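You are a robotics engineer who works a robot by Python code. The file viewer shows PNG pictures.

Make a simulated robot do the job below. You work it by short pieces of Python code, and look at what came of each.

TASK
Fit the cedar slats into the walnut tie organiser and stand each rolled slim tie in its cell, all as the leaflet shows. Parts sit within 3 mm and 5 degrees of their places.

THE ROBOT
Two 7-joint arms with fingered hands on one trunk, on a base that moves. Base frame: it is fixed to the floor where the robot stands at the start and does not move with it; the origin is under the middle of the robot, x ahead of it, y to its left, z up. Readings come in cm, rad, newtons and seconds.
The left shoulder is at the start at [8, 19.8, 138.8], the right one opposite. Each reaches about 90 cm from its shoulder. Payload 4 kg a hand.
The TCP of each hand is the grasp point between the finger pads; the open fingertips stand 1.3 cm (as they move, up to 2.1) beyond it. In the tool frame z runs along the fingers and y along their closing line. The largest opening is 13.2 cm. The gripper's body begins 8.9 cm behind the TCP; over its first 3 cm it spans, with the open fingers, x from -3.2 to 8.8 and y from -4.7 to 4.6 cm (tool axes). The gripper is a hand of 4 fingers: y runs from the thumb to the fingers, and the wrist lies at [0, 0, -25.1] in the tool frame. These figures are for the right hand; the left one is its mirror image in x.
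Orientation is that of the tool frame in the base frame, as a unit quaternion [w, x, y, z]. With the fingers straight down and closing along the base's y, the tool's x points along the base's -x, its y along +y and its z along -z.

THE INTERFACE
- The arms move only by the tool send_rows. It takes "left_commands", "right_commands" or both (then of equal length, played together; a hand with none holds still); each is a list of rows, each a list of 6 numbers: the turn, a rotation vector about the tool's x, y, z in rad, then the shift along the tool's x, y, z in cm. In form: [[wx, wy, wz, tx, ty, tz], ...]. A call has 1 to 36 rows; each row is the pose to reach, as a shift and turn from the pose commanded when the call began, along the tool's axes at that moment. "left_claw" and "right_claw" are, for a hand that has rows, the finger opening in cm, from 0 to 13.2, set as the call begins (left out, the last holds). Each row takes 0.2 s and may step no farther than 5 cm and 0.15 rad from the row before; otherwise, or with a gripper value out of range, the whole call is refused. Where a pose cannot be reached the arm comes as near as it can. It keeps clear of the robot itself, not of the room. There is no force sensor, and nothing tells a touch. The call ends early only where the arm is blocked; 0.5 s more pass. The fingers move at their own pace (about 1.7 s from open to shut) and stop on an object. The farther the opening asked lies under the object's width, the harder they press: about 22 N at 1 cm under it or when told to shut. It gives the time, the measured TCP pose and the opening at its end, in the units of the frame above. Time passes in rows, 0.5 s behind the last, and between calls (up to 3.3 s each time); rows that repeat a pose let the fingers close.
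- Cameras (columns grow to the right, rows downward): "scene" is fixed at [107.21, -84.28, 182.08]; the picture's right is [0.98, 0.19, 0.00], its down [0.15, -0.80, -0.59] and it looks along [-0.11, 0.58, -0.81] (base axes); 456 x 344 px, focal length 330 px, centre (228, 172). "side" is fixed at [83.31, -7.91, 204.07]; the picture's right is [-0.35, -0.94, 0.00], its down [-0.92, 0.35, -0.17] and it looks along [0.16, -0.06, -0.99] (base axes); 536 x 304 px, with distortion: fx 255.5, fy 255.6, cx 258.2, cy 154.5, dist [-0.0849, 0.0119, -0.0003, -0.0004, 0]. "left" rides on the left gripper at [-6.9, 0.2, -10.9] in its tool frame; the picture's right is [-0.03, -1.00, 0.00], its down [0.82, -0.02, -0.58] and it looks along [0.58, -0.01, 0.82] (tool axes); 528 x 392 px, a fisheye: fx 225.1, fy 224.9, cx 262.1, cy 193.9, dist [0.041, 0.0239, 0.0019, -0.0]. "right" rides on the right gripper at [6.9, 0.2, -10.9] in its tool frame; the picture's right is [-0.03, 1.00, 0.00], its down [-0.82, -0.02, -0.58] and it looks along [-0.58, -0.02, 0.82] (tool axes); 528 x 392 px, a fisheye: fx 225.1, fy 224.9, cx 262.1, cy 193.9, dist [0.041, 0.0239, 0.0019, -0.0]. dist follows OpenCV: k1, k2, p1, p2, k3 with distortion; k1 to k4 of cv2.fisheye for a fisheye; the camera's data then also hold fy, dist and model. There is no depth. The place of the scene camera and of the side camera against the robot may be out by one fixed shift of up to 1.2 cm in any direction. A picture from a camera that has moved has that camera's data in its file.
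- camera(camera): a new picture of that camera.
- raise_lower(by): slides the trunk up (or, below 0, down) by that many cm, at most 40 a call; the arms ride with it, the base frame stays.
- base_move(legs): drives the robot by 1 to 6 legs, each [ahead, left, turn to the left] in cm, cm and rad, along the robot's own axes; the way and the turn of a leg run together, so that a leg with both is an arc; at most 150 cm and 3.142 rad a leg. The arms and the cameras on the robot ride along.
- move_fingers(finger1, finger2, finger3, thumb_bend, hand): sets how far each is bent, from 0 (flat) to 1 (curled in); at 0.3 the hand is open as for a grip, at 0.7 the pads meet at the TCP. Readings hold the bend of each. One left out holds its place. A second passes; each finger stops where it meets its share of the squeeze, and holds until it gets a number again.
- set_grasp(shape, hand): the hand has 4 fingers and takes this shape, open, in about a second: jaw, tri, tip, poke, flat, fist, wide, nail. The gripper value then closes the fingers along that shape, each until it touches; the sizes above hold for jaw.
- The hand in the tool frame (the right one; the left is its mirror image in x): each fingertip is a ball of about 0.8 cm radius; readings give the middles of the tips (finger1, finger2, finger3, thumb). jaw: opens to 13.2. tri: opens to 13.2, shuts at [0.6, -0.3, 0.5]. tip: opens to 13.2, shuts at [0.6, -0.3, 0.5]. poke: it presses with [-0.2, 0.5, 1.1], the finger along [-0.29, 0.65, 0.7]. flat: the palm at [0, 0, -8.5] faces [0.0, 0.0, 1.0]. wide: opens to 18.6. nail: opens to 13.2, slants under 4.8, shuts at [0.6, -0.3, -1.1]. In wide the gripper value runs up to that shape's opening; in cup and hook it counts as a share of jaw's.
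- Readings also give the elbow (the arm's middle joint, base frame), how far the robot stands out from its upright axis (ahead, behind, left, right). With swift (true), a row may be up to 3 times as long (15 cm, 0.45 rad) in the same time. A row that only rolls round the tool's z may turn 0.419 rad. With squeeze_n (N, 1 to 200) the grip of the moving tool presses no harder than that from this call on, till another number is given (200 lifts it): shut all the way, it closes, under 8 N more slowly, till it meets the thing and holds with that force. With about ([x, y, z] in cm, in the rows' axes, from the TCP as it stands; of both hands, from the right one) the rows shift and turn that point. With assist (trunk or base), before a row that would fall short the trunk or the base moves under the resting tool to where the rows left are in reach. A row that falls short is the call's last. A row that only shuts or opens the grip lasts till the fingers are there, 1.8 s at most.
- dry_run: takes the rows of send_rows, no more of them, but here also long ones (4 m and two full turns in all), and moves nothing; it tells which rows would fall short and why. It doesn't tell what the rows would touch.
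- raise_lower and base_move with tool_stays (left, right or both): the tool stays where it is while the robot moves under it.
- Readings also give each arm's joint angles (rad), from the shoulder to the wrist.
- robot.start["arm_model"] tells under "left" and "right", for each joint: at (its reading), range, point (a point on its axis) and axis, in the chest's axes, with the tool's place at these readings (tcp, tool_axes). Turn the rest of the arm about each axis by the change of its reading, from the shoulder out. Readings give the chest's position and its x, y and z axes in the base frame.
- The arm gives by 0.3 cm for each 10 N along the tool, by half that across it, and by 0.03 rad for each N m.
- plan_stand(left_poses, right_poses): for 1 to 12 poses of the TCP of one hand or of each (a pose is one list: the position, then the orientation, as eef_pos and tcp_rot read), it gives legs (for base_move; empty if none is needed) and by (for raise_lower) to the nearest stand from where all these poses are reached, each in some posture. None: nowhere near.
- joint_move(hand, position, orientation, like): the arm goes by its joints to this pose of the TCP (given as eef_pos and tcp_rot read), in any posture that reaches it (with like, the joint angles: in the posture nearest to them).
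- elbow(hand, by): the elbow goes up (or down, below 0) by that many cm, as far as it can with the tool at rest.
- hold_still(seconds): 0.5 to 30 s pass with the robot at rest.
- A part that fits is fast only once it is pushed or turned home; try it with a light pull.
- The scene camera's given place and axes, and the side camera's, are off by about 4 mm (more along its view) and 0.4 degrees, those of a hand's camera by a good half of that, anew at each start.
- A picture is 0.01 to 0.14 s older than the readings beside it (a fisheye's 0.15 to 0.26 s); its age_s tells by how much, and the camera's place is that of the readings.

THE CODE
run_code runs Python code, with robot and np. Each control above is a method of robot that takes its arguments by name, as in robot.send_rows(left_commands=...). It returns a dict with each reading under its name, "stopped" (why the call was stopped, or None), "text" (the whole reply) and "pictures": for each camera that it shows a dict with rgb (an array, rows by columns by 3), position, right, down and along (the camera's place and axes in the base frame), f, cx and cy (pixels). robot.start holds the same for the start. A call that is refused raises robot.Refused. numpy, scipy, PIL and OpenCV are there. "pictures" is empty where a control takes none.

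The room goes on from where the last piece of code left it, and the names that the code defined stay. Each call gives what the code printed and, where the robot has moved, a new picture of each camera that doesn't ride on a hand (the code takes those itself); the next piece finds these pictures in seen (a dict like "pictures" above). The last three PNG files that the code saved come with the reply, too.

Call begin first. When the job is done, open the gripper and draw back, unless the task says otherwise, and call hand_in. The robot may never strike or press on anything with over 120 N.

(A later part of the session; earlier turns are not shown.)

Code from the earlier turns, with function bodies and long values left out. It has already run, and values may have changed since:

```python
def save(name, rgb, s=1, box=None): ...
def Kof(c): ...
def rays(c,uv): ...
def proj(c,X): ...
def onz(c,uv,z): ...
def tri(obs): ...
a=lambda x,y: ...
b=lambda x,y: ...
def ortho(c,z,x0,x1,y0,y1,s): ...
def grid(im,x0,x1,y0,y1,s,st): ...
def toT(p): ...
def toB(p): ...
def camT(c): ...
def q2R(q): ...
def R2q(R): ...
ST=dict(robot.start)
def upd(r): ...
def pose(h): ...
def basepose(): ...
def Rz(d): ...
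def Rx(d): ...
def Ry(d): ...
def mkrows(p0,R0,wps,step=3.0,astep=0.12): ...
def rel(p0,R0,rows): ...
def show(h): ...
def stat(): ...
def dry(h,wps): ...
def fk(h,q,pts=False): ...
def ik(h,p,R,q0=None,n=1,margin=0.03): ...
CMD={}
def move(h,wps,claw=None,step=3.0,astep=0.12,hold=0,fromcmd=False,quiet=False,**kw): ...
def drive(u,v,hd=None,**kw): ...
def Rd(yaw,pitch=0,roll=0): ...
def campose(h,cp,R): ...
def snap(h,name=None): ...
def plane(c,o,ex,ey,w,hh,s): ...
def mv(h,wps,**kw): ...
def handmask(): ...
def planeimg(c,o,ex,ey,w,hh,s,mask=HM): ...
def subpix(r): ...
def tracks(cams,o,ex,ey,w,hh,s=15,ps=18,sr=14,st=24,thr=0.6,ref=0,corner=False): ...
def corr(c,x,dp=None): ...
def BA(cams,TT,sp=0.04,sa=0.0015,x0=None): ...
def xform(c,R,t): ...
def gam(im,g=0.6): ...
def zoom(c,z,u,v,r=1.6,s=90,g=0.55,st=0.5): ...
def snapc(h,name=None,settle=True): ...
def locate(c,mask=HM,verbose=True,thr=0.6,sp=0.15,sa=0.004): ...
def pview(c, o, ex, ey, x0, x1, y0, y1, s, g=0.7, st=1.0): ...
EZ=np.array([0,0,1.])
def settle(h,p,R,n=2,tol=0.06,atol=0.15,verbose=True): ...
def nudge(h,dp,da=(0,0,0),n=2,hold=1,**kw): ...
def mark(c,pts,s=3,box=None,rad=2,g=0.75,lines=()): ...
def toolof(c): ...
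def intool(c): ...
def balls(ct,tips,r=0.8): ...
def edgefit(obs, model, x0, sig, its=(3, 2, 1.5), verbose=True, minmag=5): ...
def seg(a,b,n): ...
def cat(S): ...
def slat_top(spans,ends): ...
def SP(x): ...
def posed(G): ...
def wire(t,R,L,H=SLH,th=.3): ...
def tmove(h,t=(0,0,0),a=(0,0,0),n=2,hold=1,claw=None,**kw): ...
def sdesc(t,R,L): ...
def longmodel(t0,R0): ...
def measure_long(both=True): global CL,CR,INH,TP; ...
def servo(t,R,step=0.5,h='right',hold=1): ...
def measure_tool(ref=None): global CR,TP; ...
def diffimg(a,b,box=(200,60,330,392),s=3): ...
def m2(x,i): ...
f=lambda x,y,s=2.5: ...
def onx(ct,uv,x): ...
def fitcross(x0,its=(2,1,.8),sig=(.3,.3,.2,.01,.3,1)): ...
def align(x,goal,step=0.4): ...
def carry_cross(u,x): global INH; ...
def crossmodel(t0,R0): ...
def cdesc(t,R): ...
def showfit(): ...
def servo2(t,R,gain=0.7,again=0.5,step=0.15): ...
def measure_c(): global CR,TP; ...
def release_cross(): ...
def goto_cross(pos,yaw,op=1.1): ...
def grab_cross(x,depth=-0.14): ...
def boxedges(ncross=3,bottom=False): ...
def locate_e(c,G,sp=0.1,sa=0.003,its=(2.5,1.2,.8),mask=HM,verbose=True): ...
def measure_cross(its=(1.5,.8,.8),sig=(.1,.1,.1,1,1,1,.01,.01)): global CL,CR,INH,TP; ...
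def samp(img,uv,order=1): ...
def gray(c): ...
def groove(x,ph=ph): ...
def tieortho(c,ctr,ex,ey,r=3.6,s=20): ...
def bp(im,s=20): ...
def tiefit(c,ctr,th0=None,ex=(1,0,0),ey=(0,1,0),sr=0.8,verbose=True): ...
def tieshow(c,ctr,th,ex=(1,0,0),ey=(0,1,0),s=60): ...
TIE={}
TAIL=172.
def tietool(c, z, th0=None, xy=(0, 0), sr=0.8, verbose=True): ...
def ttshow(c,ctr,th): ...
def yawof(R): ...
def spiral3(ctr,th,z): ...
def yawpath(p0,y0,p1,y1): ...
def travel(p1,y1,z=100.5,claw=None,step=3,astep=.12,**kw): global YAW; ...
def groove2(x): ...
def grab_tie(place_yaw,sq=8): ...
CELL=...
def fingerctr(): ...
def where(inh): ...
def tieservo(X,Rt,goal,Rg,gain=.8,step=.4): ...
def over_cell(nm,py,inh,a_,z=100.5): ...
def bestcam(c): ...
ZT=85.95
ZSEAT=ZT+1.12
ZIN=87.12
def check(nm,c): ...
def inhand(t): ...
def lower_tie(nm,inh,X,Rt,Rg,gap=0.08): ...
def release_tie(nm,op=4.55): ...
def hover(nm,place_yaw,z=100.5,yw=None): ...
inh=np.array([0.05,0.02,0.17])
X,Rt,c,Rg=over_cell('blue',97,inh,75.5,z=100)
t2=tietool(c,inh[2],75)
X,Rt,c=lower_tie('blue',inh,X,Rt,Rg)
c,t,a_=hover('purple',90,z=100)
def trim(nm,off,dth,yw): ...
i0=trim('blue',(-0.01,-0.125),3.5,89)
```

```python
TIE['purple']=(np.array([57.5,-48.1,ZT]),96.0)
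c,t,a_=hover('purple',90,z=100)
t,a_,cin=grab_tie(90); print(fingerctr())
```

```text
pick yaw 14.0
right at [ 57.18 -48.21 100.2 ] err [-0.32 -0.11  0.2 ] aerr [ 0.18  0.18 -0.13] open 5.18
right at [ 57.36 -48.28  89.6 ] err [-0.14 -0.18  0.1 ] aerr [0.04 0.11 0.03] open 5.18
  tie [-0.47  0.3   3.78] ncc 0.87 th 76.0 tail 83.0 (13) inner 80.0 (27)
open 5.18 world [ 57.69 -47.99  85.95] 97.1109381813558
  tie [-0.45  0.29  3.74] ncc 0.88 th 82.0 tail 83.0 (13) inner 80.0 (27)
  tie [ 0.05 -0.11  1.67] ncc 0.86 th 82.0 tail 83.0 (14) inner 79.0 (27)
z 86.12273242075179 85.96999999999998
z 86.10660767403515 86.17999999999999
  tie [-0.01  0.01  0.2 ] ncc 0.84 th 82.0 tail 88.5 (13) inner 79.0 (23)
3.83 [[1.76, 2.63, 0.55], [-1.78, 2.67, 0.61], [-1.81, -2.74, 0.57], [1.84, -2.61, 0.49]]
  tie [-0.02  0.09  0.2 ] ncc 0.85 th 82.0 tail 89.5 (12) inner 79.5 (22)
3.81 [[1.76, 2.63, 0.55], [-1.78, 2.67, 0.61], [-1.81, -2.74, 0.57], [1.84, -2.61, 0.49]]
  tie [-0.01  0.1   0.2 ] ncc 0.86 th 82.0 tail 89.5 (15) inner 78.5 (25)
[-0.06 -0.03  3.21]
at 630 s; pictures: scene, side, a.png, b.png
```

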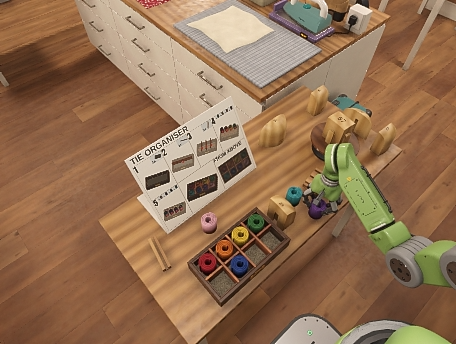

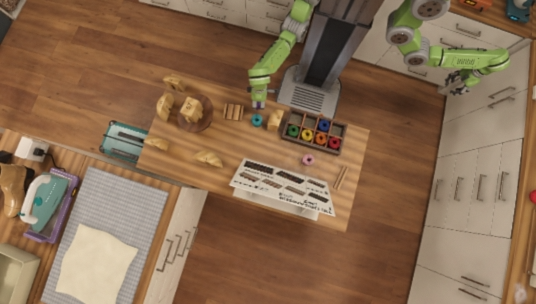

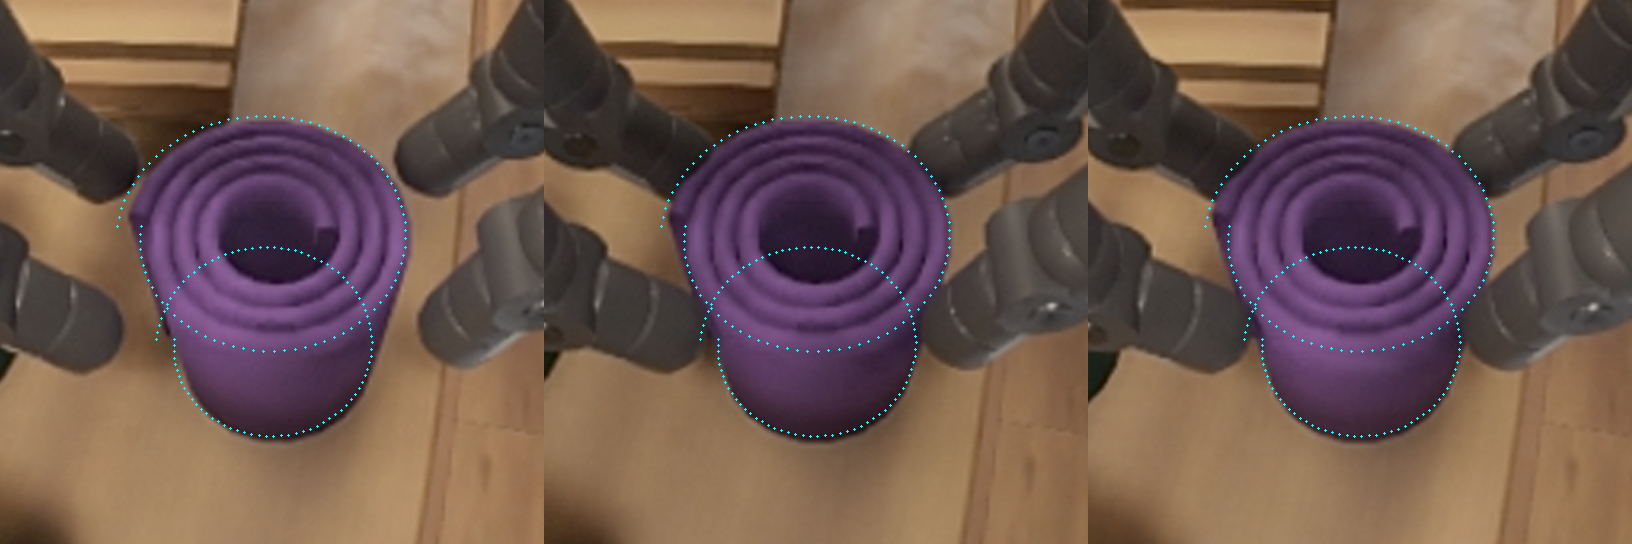

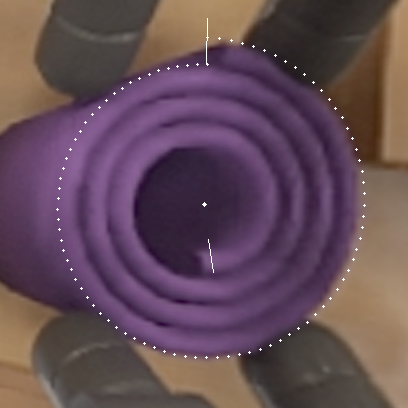

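```python
inh=np.array([0.0,0.07,0.2])
X,Rt,c,Rg=over_cell('purple',90,inh,81.3,z=101); t2=tietool(c,inh[2],82); print(fingerctr())
inh[:2]=.5*(t2[0][:2]+[0.06,0])+.5*inh[:2]; print(inh); X,Rt,c=where(inh)
X,Rt,c=lower_tie('purple',inh,X,Rt,Rg,gap=0.12); tietool(c,inh[2],82)
save('a.png',mark(c,[],4,(130,100,400,330)))
```

```text
right at [ 30.37 -45.64  92.32] err [-0.35 -0.11  0.12] aerr [ 0.04 -0.11  0.02] open 3.75
locate failed 5
raw [ 30.31 -45.79  92.15]   edge [ 30.31 -45.81  92.03]   tcp [ 30.33 -45.66  92.08]
locate failed 5
raw [ 30.55 -45.47  91.88]   edge [ 30.58 -45.6   91.82]   tcp [ 30.59 -45.48  91.83]
goal [ 30.65 -45.52] now [ 30.58 -45.55  91.85] yaw 90.69226028338
  tie [-0.05  0.07  0.2 ] ncc 0.82 th 88 tail 103.0 (34) inner 77.0 (29)
[-0.06  0.02  3.17]
[0.01 0.07 0.2 ]
raw [ 30.55 -45.48  91.88]   felt [ 30.6  -45.53  91.88]   edge [ 30.57 -45.6   91.82]   tcp [ 30.59 -45.48  91.83]
locate failed 1
raw [ 30.58 -45.62  89.4 ]   edge [ 30.65 -45.62  89.56]   tcp [ 30.72 -45.46  89.51]
locate failed 2
raw [ 30.77 -45.48  87.8 ]   edge [ 30.73 -45.51  87.75]   tcp [ 30.85 -45.25  87.79]
locate failed 2
raw [ 30.59 -45.53  87.3 ]   edge [ 30.61 -45.58  87.28]   tcp [ 30.69 -45.5   87.19]
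locate failed 1
raw [ 30.65 -45.54  87.23]   edge [ 30.61 -45.53  87.15]   tcp [ 30.68 -45.42  87.2 ]
left to go [ 0.01 -0.01 -0.14] yaw 90.71342878585978 [[1.86, 2.77, 0.47], [-1.78, 2.67, 0.61], [-1.81, -2.63, 0.45], [1.89, -2.47, 0.53]]
  tie [-0.06  0.1   0.2 ] ncc 0.87 th 88 tail 84.5 (21) inner 78.0 (28)
at 645 s; pictures: scene, side, a.png
```

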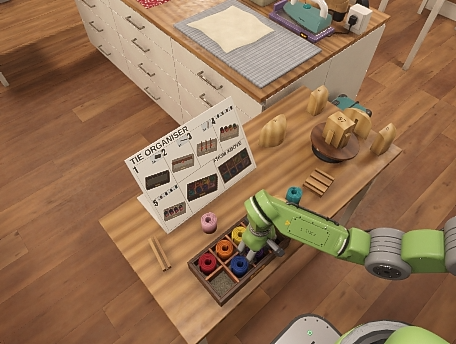

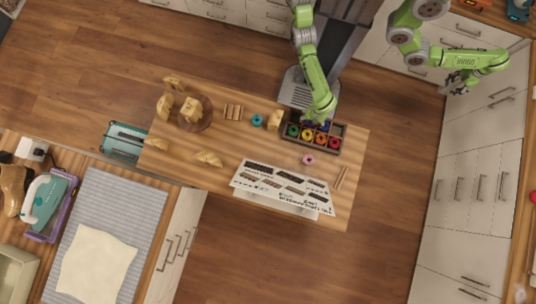

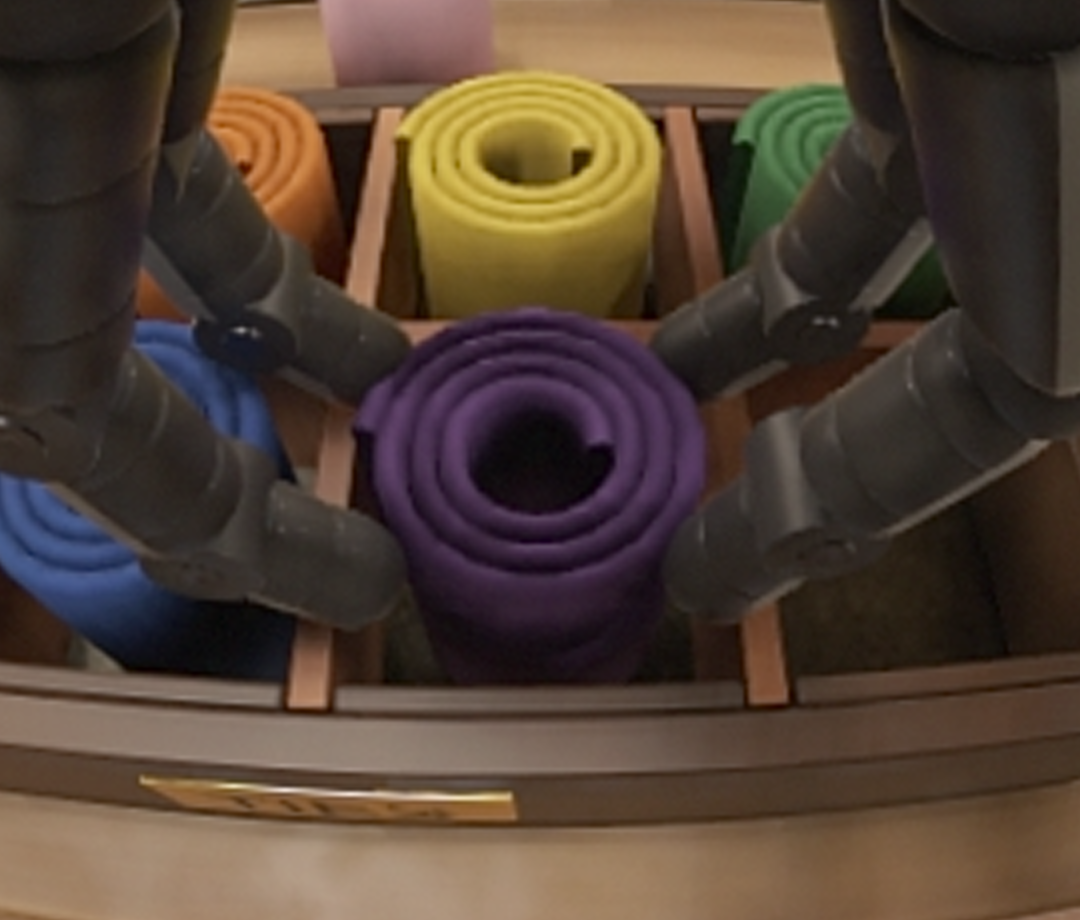

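```python
c=release_tie('purple',op=4.45); save('a.png',np.hstack([check(n,c) for n in('purple','blue')])); YAW=yawof(CMD['right'][1])
TIE['teal']=(np.array([55.77,-39.0,ZT]),13.0)
c,t,a_=hover('teal',0,z=100); show('right'); save('b.png',mark(c,[],2.5))
```

```text
open 4.46
Traceback (most recent call last):
  File "code93", line 2, in <module>
    c=release_tie('purple',op=4.45); save('a.png',np.hstack([check(n,c) for n in('purple','blue')])); YAW=yawof(CMD['right'][1])
                                                             ~~~~~^^^^^
  File "code71", line 7, in check
    ctr,th,sc=tiefit(cc,np.r_[CELL[nm],ZIN],TAIL,verbose=False); print(nm,lab,'off (mm)',np.round((ctr[:2]-CELL[nm])*10,1),'tail',round(th,1),'ncc %.2f'%sc); ims.append(tieshow(cc,ctr,th))
              ~~~~~~^^^^^^^^^^^^^^^^^^^^^^^^^^^^^^^^^^^^^^^^^^^
  File "code60", line 17, in tiefit
    sc,th,px,py=max(best); ctr=ctr+ex*((px+56)/s-r)+ey*(r-(py+56)/s)
                ~~~^^^^^^
ValueError: max() iterable argument is empty
at 651 s; pictures: scene, side
```

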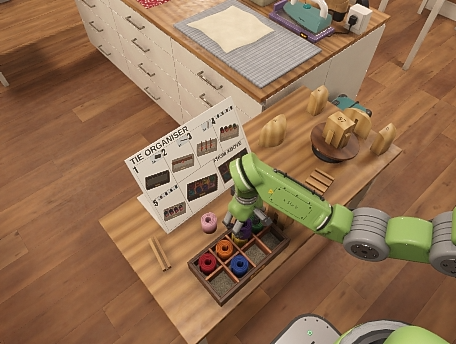

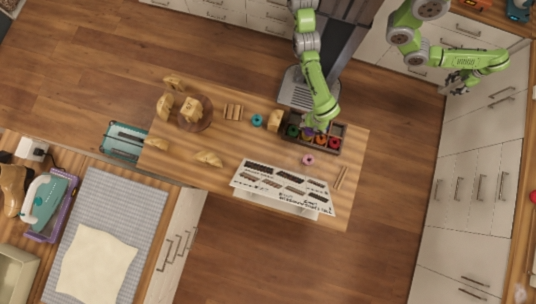

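```python
save('a.png',mark(c,[],2.5)); print(ST['right_opening'],ST['right_fingertips'],fingerctr()); show('right')
try: tietool(c,0.2,82)
except Exception as e: print(e)
```

```text
4.22 [[1.79, 2.94, 0.55], [-1.77, 2.92, 0.47], [-1.76, -2.9, 0.6], [1.99, -2.84, 0.46]] [ 0.05 -0.    3.43]
right p [ 30.81 -39.37  96.01] ypr [90.72  0.11  0.33] open 4.22 q [-0.44 -0.05  0.91  1.08  2.15  2.52  1.  ] t 651.4
  tie [0.03 0.12 0.2 ] ncc 0.73 th 94 tail 82.5 (24) inner 81.0 (22)
at 651 s; pictures: a.png
```

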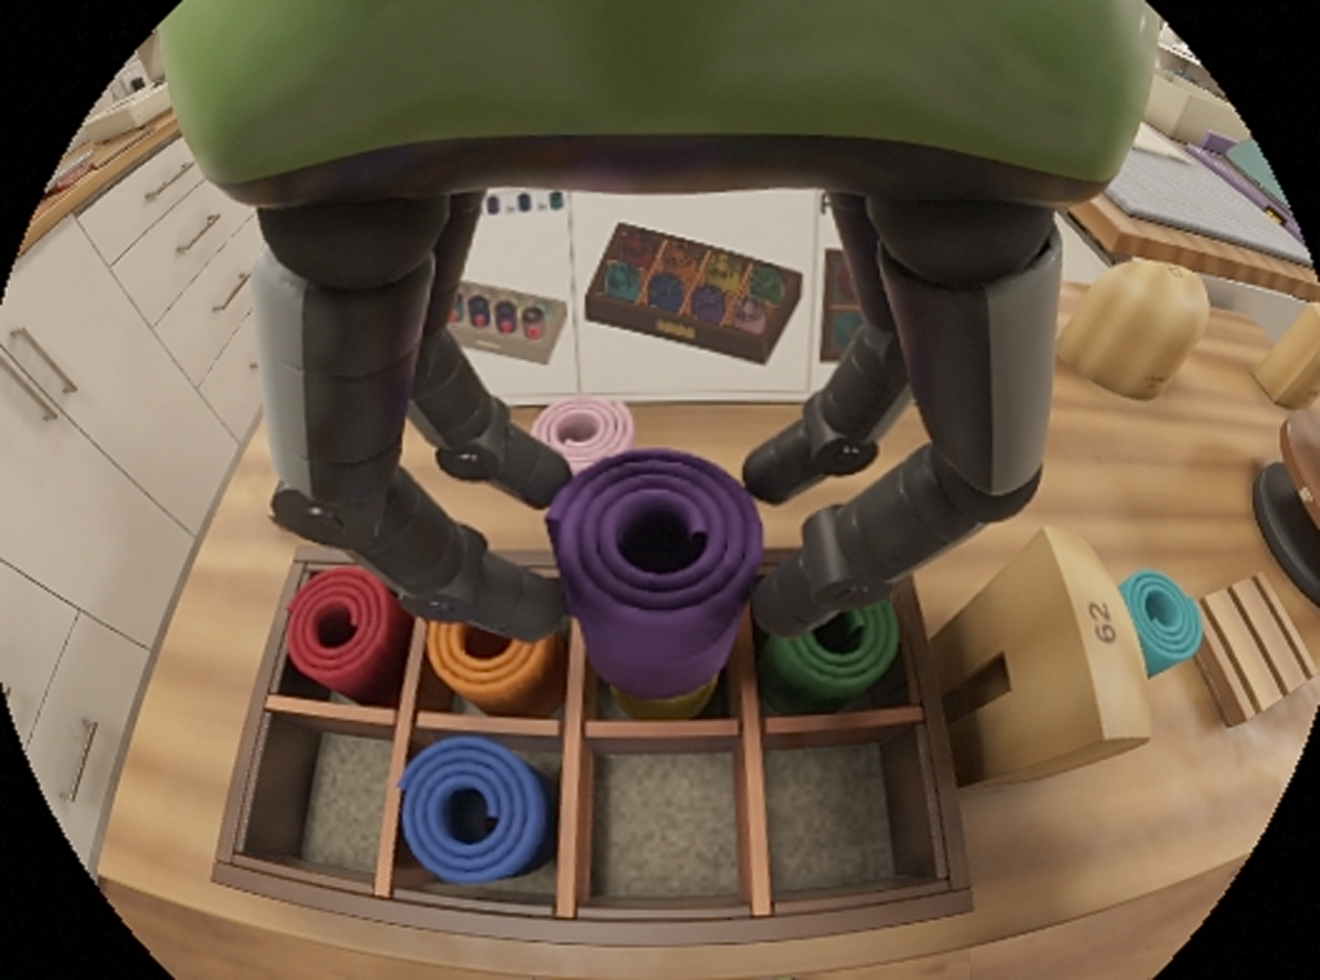

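```python
tmove('right',n=1,hold=4,claw=0,squeeze_n=8); c=snapc('right'); t,a_,sc=tietool(c,0.2,82); print(ST['right_opening'],fingerctr())
inh=np.array([t[0]+.04,t[1]-.02,0.22])
mv('right',[(np.r_[CELL['purple'],96],Rg),(np.r_[CELL['purple'],92.3],Rg)],fromcmd=True,step=1)
X,Rt,c=where(inh); tieservo(X,Rt,np.r_[CELL['purple'],ZSEAT+4.9],Rg); X,Rt,c=where(inh); t2=tietool(c,0.2,82); save('a.png',mark(c,[],4,(130,100,400,330)))
```

```text
tie [0.01 0.12 0.2 ] ncc 0.76 th 94 tail 83.0 (24) inner 81.0 (20)
3.93 [0.03 0.06 3.26]
right at [ 30.51 -45.68  92.38] err [-0.13 -0.15  0.08] aerr [ 0.08 -0.22  0.06] open 3.89
locate failed 5
raw [ 30.35 -45.88  92.  ]   edge [ 30.3  -45.96  92.11]   tcp [ 30.41 -45.72  92.18]
raw [ 30.5  -45.49  92.16]   felt [ 30.54 -45.49  92.04]   edge [ 30.5  -45.55  92.01]   tcp [ 30.51 -45.42  92.01]
  tie [0.01 0.12 0.2 ] ncc 0.78 th 94 tail 104.0 (38) inner 81.0 (21)
at 658 s; pictures: scene, side, a.png
```

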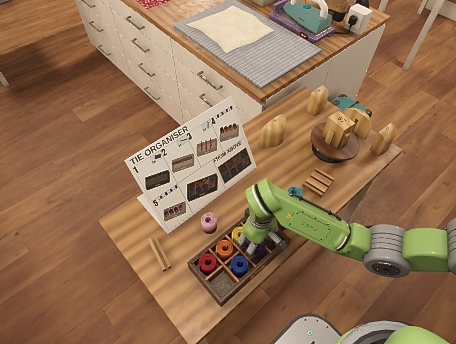

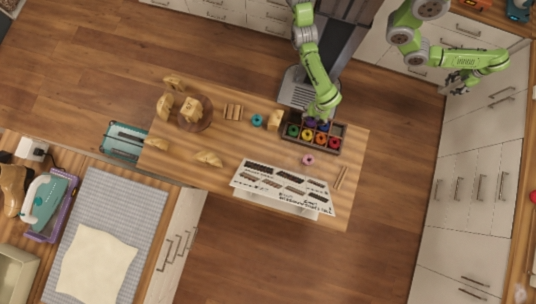

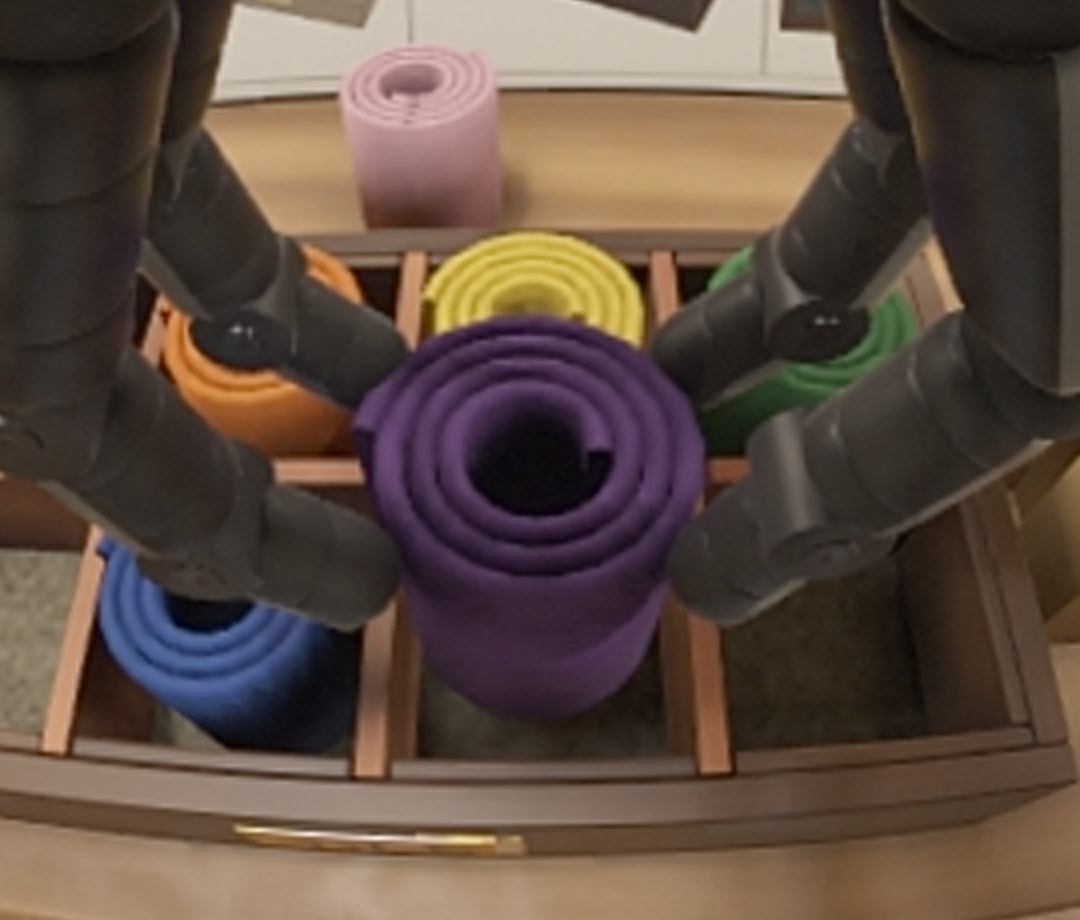

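```python
def release_tie(nm,op=4.75):
    tmove('right',n=1,hold=3,claw=op); print('open',ST['right_opening'])
    tmove('right',(0,0,-1.0),n=3); c=snapc('right'); z=toolof(c)[0][2]; yw=yawof(pose('right')[1])
    t,_,sc=tietool(c,z-ZIN,TAIL-yw,sr=1.0)
    if abs(t[0])>0.35: save('c.png',mark(c,[],2.5)); raise RuntimeError('roll came along?')
    tmove('right',(0,0,-1.6),n=3); tmove('right',(0,0,-6),n=3); tmove('right',(-6,0,0),n=3); return snapc('right')
inh=np.array([0.03,0.10,0.26]); X,Rt,c=where(inh)
X,Rt,c=lower_tie('purple',inh,X,Rt,Rg,gap=0.1); tietool(c,inh[2],82)
assert np.abs(X[:2]-CELL['purple']).max()<0.15 and abs(X[2]-ZSEAT)<0.25
c=release_tie('purple'); save('a.png',np.hstack([check(n,c) for n in('purple','blue')])); YAW=yawof(CMD['right'][1]); save('b.png',mark(c,[],2))
```

```text
raw [ 30.5  -45.47  92.12]   felt [ 30.54 -45.48  92.  ]   edge [ 30.5  -45.54  91.97]   tcp [ 30.51 -45.41  91.96]
locate failed 5
raw [ 30.6  -45.33  89.45]   edge [ 30.62 -45.42  89.35]   tcp [ 30.77 -45.3   89.17]
locate failed 2
raw [ 30.61 -45.53  87.71]   edge [ 30.66 -45.59  87.7 ]   tcp [ 30.71 -45.43  87.69]
locate failed 2
raw [ 30.66 -45.66  87.41]   edge [ 30.65 -45.71  87.34]   tcp [ 30.69 -45.54  87.43]
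locate failed 2
raw [ 30.49 -45.59  87.42]   edge [ 30.56 -45.51  87.35]   tcp [ 30.64 -45.38  87.37]
locate failed 2
raw [ 30.71 -45.57  87.28]   edge [ 30.6  -45.52  87.16]   tcp [ 30.64 -45.43  87.09]
left to go [ 0.01 -0.01 -0.11] yaw 90.26913378901158 [[1.83, 2.71, 0.53], [-1.79, 2.83, 0.47], [-1.78, -2.58, 0.47], [1.89, -2.42, 0.51]]
  tie [-0.04  0.14  0.26] ncc 0.85 th 94 tail 83.0 (29) inner 81.0 (23)
open 4.85
  tie [-0.13  0.19  1.38] ncc 0.86 th 81.7502936568196 tail 83.3 (24) inner 76.8 (26)
purple felt off (mm) [-1.5  0.6] tail 173.5 ncc 0.95
purple edge off (mm) [-1.3  0.7] tail 173.5 ncc 0.92
blue felt off (mm) [ 0.3 -0.4] tail 169.5 ncc 0.93
blue edge off (mm) [ 0.9 -0.3] tail 169.5 ncc 0.91
at 675 s; pictures: scene, side, a.png, b.png
```

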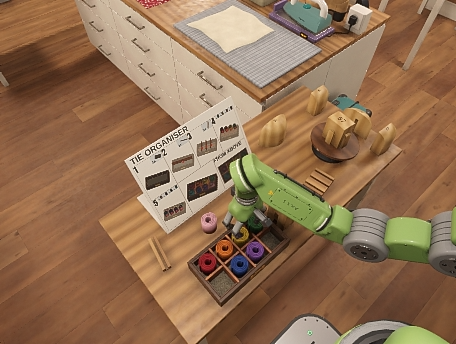

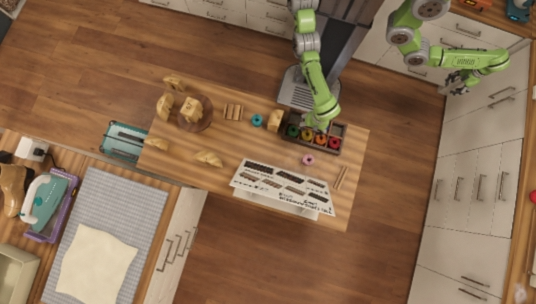

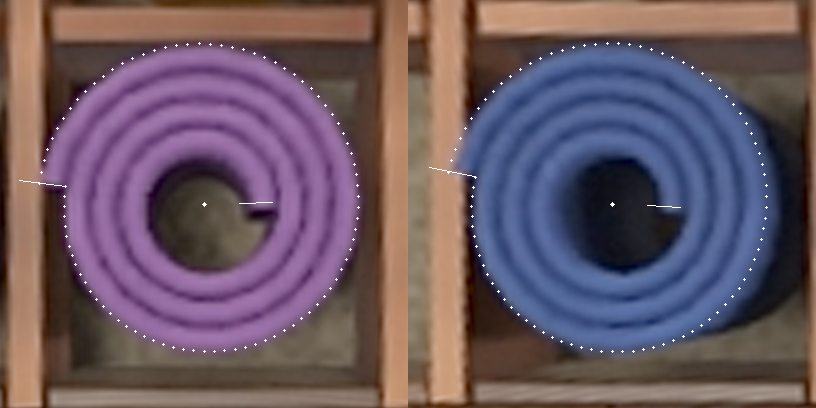

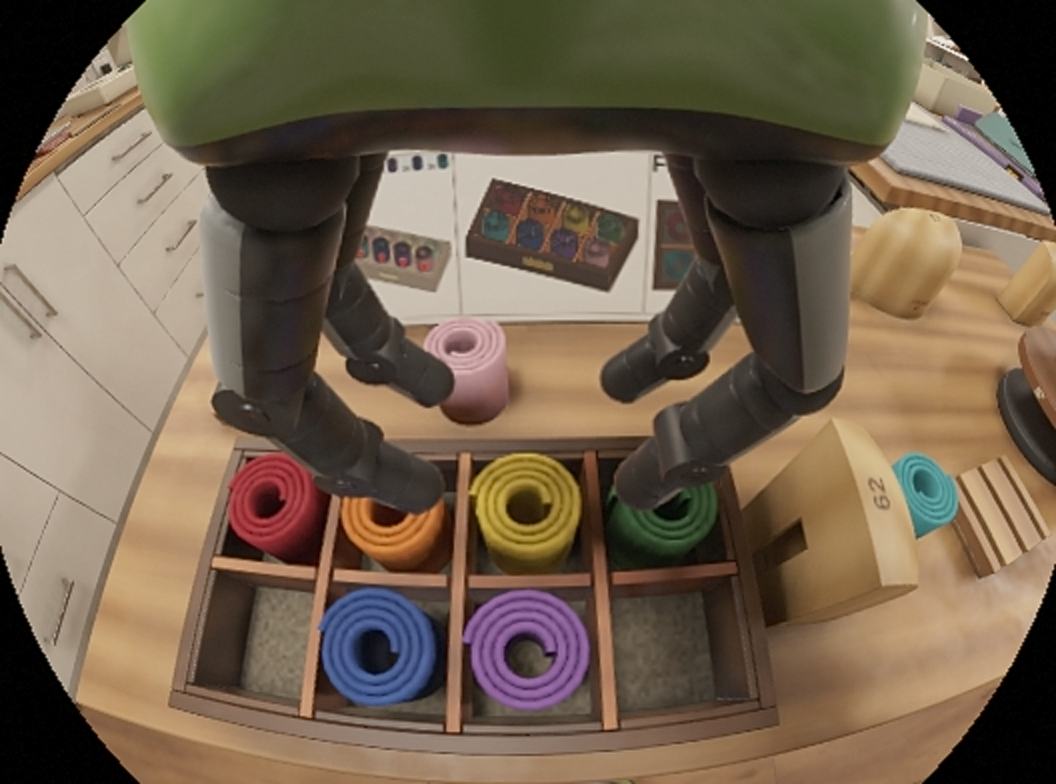

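```python
TIE['teal']=(np.array([55.77,-39.0,ZT]),13.0)
c,t,a_=hover('teal',0,z=100); show('right'); save('c.png',mark(c,[],2.5))
```

```text
pick yaw 201.0
right at [ 55.75 -39.16  99.95] err [-0.02 -0.16 -0.05] aerr [ 0.08 -0.14  0.03] open 5.24
right at [ 55.58 -39.21  89.45] err [-0.19 -0.21 -0.05] aerr [-0.14 -0.08  0.03] open 5.24
  tie [ 0.44 -0.2   3.52] ncc 0.93 th 172.0 tail 171.0 (14) inner 173.0 (35)
open 5.24 world [ 55.83 -39.06  85.95] 12.000975814289376
right p [ 55.58 -39.24  89.48] ypr [-158.97    0.16   -0.02] open 5.24 q [ 0.15 -0.33  1.2   0.85  2.41  2.12 -1.24] t 682.1
at 682 s; pictures: scene, side, c.png
```

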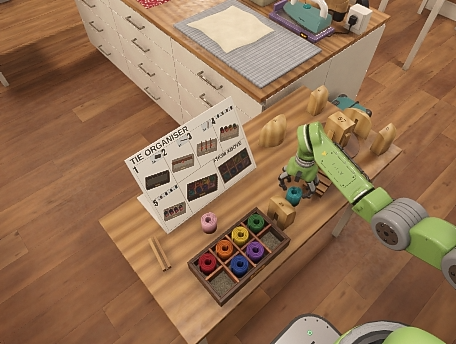

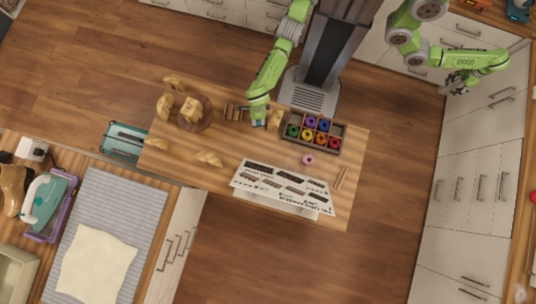

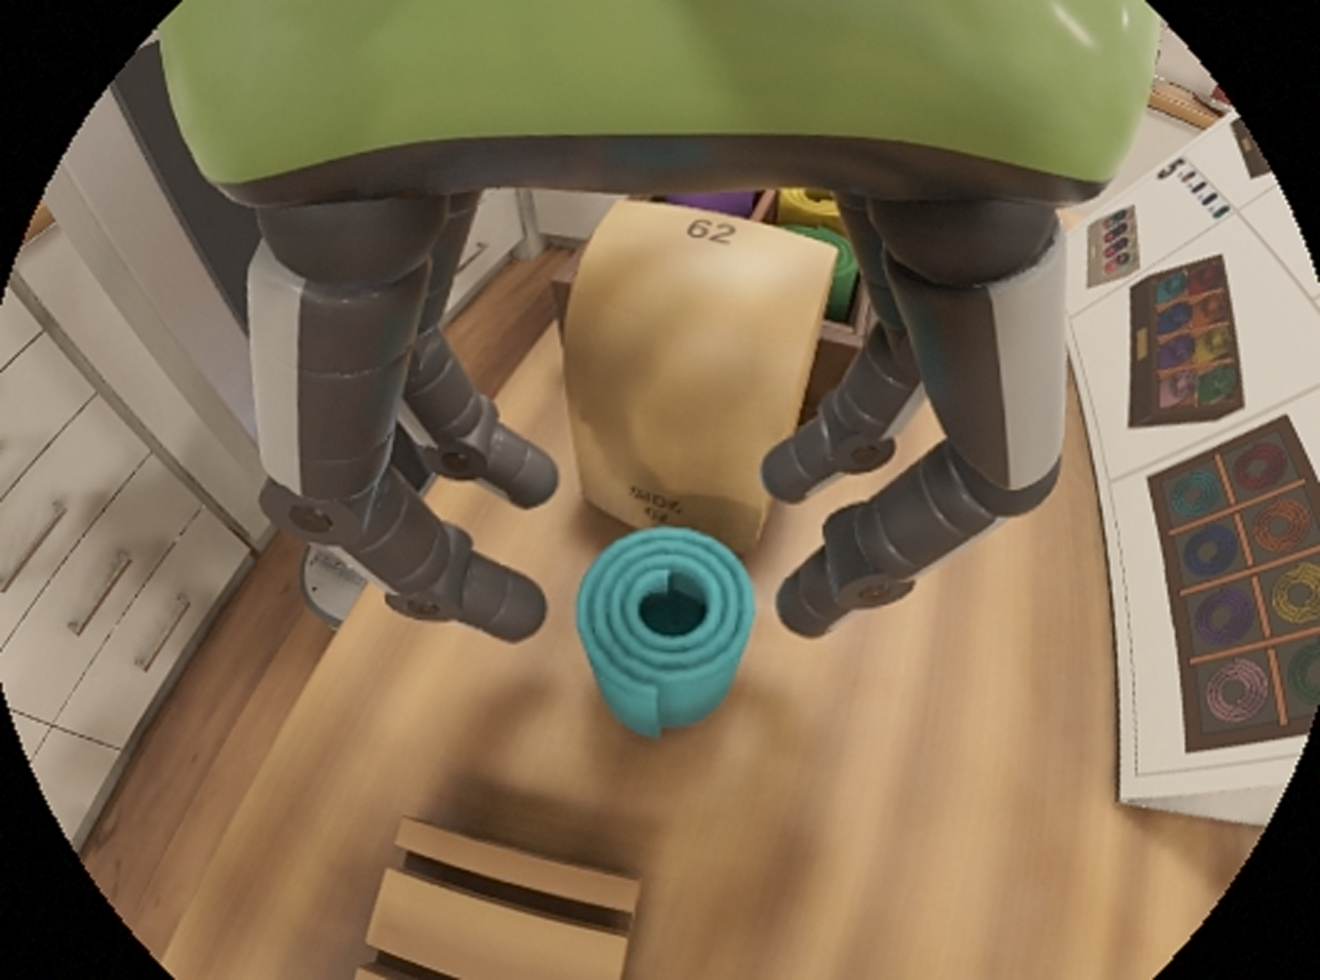

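```python
t,a_,cin=grab_tie(0); print(fingerctr())
```

```text
tie [ 0.42 -0.19  3.53] ncc 0.91 th 172.0 tail 171.0 (13) inner 172.5 (29)
  tie [-0.    0.02  1.83] ncc 0.87 th 166.0 tail 170.5 (11) inner 172.5 (32)
z 86.12351469230413 86.25999999999999
  tie [-0.02  0.04  0.24] ncc 0.87 th 172.0 tail 171.0 (14) inner 174.0 (30)
3.9 [[1.81, 2.39, 0.52], [-1.81, 2.59, 0.53], [-1.73, -2.75, 0.54], [1.88, -2.69, 0.48]]
  tie [-0.03 -0.04  0.24] ncc 0.87 th 172.0 tail 171.0 (11) inner 174.0 (36)
3.9 [[1.81, 2.39, 0.52], [-1.81, 2.59, 0.53], [-1.73, -2.75, 0.54], [1.88, -2.69, 0.48]]
  tie [-0.04 -0.05  0.24] ncc 0.87 th 172.0 tail 171.5 (11) inner 174.0 (37)
[-0.06 -0.11  3.17]
at 691 s; pictures: scene, side, a.png, b.png
```

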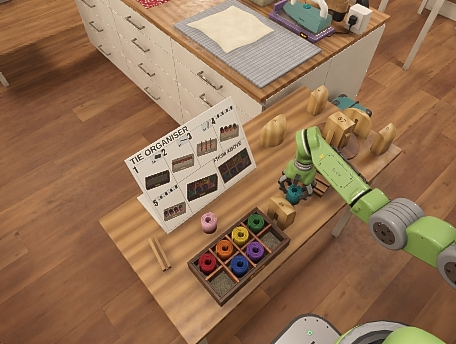

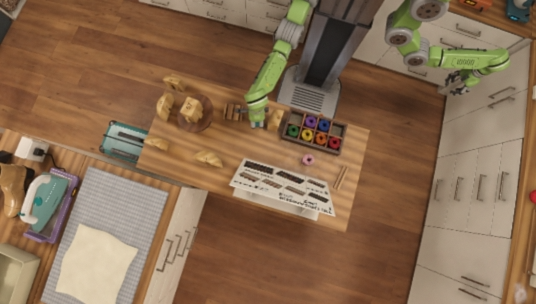

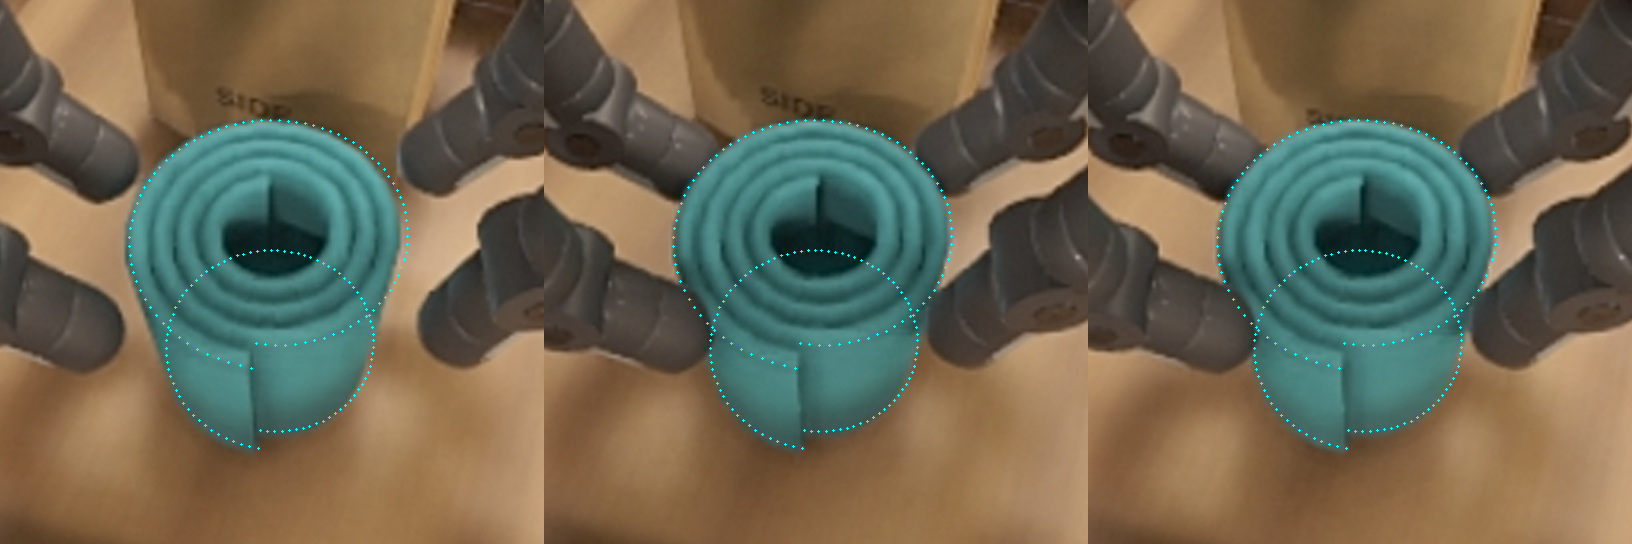

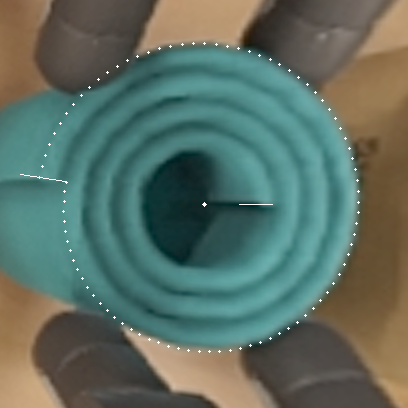

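```python
print(pose('right'), YAW, t, a_)
print(CELL, TIE)
```

```text
(array([ 56.02, -38.83,  87.11]), array([[ 0.93,  0.36,  0.  ],
       [ 0.36, -0.93,  0.  ],
       [ 0.  , -0.  , -1.  ]])) 201.0 [-0.04 -0.05  0.24] 171.5
{'red': array([ 17.11, -38.76]), 'orange': array([ 23.88, -38.76]), 'yellow': array([ 30.65, -38.76]), 'green': array([ 37.41, -38.76]), 'teal': array([ 17.11, -45.52]), 'blue': array([ 23.88, -45.52]), 'purple': array([ 30.65, -45.52]), 'pink': array([ 37.41, -45.52])} {'teal': (array([ 55.77, -39.  ,  85.95]), 13.0), 'purple': (array([ 57.5 , -48.1 ,  85.95]), 96.0), 'yellow': (array([ 57.93, -27.87,  86.  ]), np.float64(267.0)), 'green': (array([ 66.13, -27.  ,  86.  ]), np.float64(302.5)), 'blue': (array([ 43.19, -28.76,  86.  ]), np.float64(37.0)), 'pink': (array([ 26.6 , -27.56,  86.  ]), np.float64(46.0)), 'red': (array([75.07, -5.46, 85.95]), np.float64(338.0)), 'orange': (array([91.78, -8.99, 85.95]), np.float64(169.5))}
at 691 s; pictures: none, as the robot has not moved
```

```python
inh=np.array([-0.03,-0.05,0.24]); a_=171.5
travel(np.array([40,-42,101.]),90,z=101,step=2,astep=.09)
c=snapc('right'); tt,aa,sc=tietool(c,0.24,172); 
print(pose('right')[0],ST['right_opening'],ST['right_joints'] if 'right_joints' in ST else list(ST.keys()))
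save('a.png',ttshow(c,tt,aa))
```

```text
right at [ 39.68 -42.33 101.03] err [-0.32 -0.33  0.03] aerr [-0.29  0.14 -0.11] open 3.92
  tie [-0.11  0.01  0.24] ncc 0.83 th 172 tail 172.0 (26) inner 172.5 (28)
[ 39.67 -42.33 101.04] 3.92 ['stopped', 'text', 'time', 'left_eef_pos', 'left_tcp_rot', 'left_opening', 'left_shape', 'left_bend', 'left_fingertips', 'left_joint angles', 'left_elbow', 'right_eef_pos', 'right_tcp_rot', 'right_opening', 'right_shape', 'right_bend', 'right_fingertips', 'right_joint angles', 'right_elbow', 'trunk travel left (down, up)', 'robot x, y, heading', 'stands out', 'chest position', 'chest axes', 'pictures', 'arm_model', "left joints allow a turn about the tool's z of", "right joints allow a turn about the tool's z of", 'right hand out of reach, approached as far as the arm can', 'left hand out of reach, approached as far as the arm can']
at 698 s; pictures: scene, side, a.png
```

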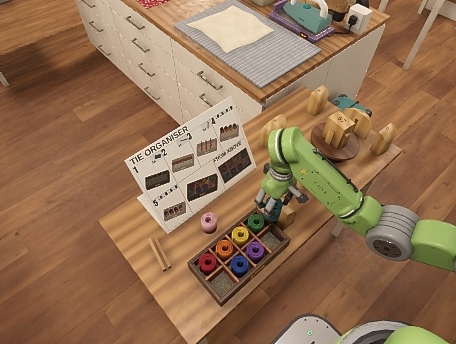

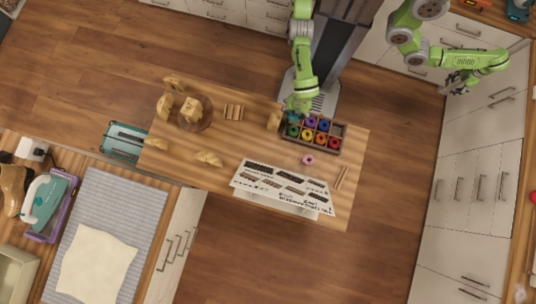

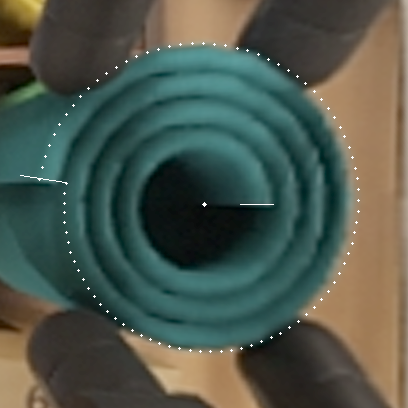

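```python
drive(14,-86,90)
CMD['right']=pose('right'); YAW=yawof(pose('right')[1]); print(pose('right')[0],YAW)
c=snapc('right'); tt,aa,sc=tietool(c,0.24,172)
inh=np.array([tt[0]+0.03,0.5*(tt[1]-0.05),0.24]); a_=172.; print(inh)
X,Rt,c,Rg=over_cell('teal',0,inh,a_,z=101)
print(ST['right_joint angles'])
tt,aa,sc=tietool(c,0.24,172)
save('a.png',ttshow(c,tt,aa)); save('b.png',mark(c,[],2))
```

```text
base [ 14.07 -86.44] 89.74 t 700.5
[ 23.71 -41.06 101.14] 89.88791313589819
  tie [-0.11  0.01  0.24] ncc 0.81 th 172 tail 171.5 (22) inner 173.0 (28)
[-0.08 -0.02  0.24]
right at [ 17.31 -45.67  92.03] err [ 0.29 -0.16 -0.17] aerr [-0.05  0.15 -0.09] open 3.92
locate failed 0
raw [ 17.28 -45.72  91.88]   edge [ 17.36 -45.83  91.68]   tcp [ 17.38 -45.72  91.82]
locate failed 0
raw [ 17.   -45.67  92.06]   edge [ 17.16 -45.67  91.82]   tcp [ 17.2  -45.51  92.01]
goal [ 17.11 -45.52] now [ 17.13 -45.64  92.01] yaw 0.013944633925826594
[-0.469, -0.234, 0.712, 1.492, 2.098, 2.581, 2.562]
  tie [-0.08  0.06  0.24] ncc 0.87 th 172 tail 173.0 (27) inner 170.0 (16)
at 708 s; pictures: scene, side, a.png, b.png
```

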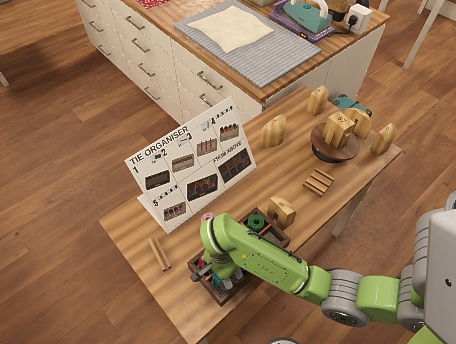

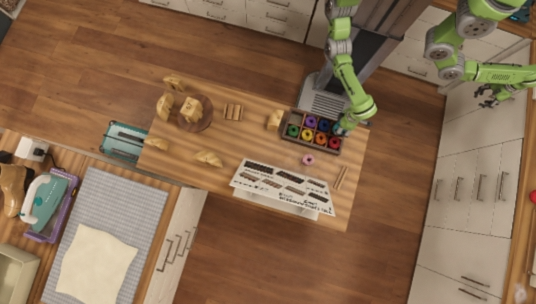

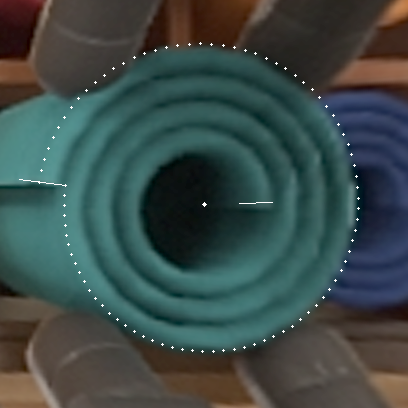

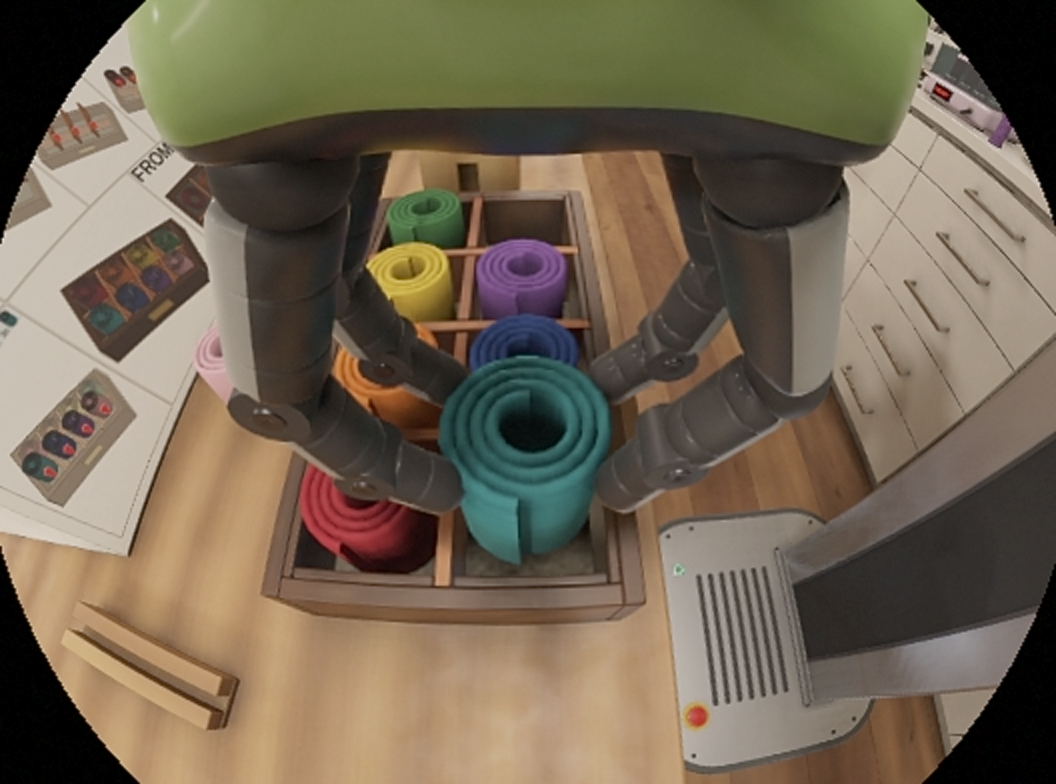

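```python
inh=np.array([-0.06,0.02,0.24])
X,Rt,c=lower_tie('teal',inh,X,Rt,Rg,gap=0.1)
tt,aa,sc=tietool(c,0.24,172)
save('b.png',mark(c,[],2))
```

```text
locate failed 1
raw [ 17.12 -45.42  89.45]   edge [ 17.16 -45.45  89.35]   tcp [ 17.12 -45.17  89.37]
locate failed 0
raw [ 17.07 -45.5   87.61]   edge [ 17.1  -45.58  87.56]   tcp [ 17.08 -45.41  87.53]
locate failed 0
raw [ 16.94 -45.42  87.45]   edge [ 17.01 -45.57  87.34]   tcp [ 16.91 -45.39  87.45]
locate failed 0
raw [ 17.03 -45.61  87.5 ]   edge [ 17.13 -45.56  87.32]   tcp [ 17.15 -45.41  87.38]
locate failed 1
raw [ 17.08 -45.37  87.14]   edge [ 17.15 -45.54  87.04]   tcp [ 17.13 -45.28  87.23]
left to go [-0.03 -0.07 -0.1 ] yaw 0.018862330190928096 [[1.77, 2.57, 0.53], [-1.79, 2.73, 0.57], [-1.83, -2.69, 0.43], [1.92, -2.5, 0.45]]
  tie [-0.06  0.08  0.24] ncc 0.87 th 172 tail 173.0 (28) inner 169.5 (12)
at 716 s; pictures: scene, side, b.png
```

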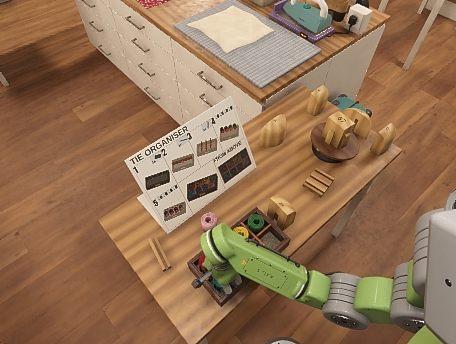

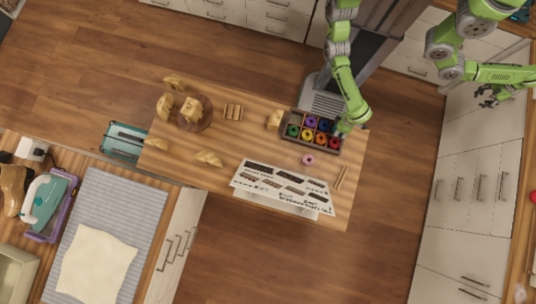

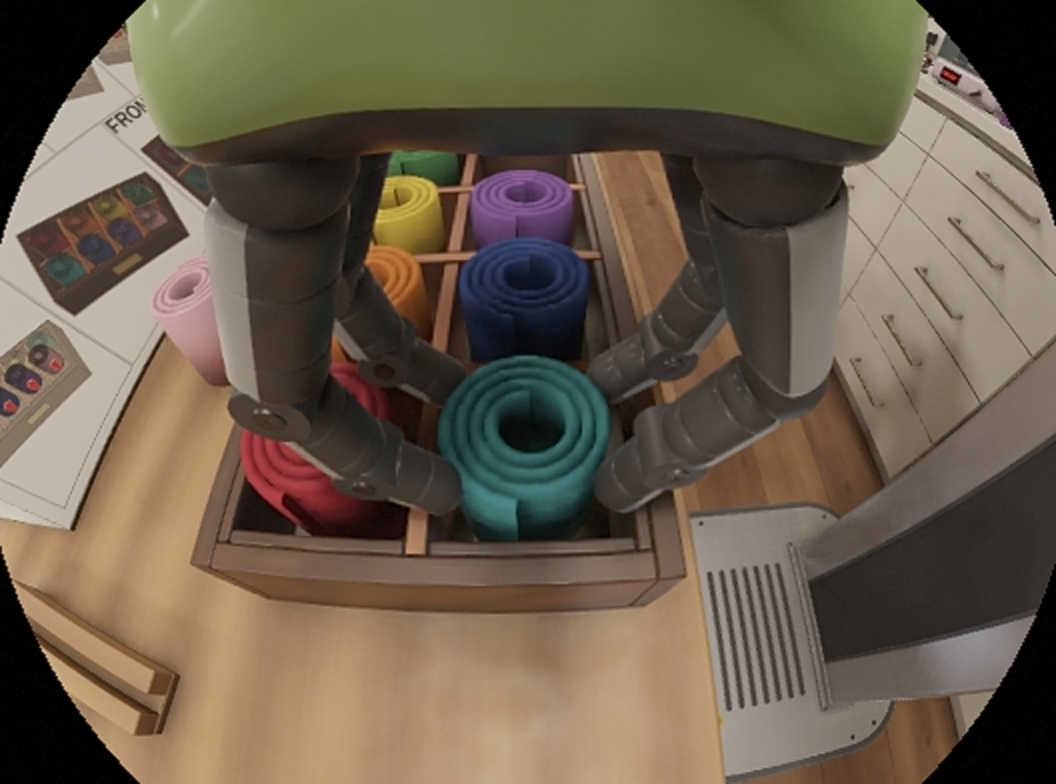

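```python
c=release_tie('teal')
ims=[check(n,c) for n in('teal','red','blue')]
YAW=yawof(CMD['right'][1])
save('a.png',np.hstack(ims)); save('b.png',mark(c,[],2))
```

```text
open 4.75
  tie [-0.05  0.08  1.44] ncc 0.88 th 166.09292290101473 tail 171.1 (26) inner 168.6 (20)
locate failed 0
teal edge off (mm) [ 0.2 -0.1] tail 172.0 ncc 0.89
locate failed 0
red edge off (mm) [ 0.9 -0.5] tail 171.5 ncc 0.93
locate failed 0
blue edge off (mm) [ 0.7 -0.1] tail 169.5 ncc 0.87
at 723 s; pictures: scene, side, a.png, b.png
```

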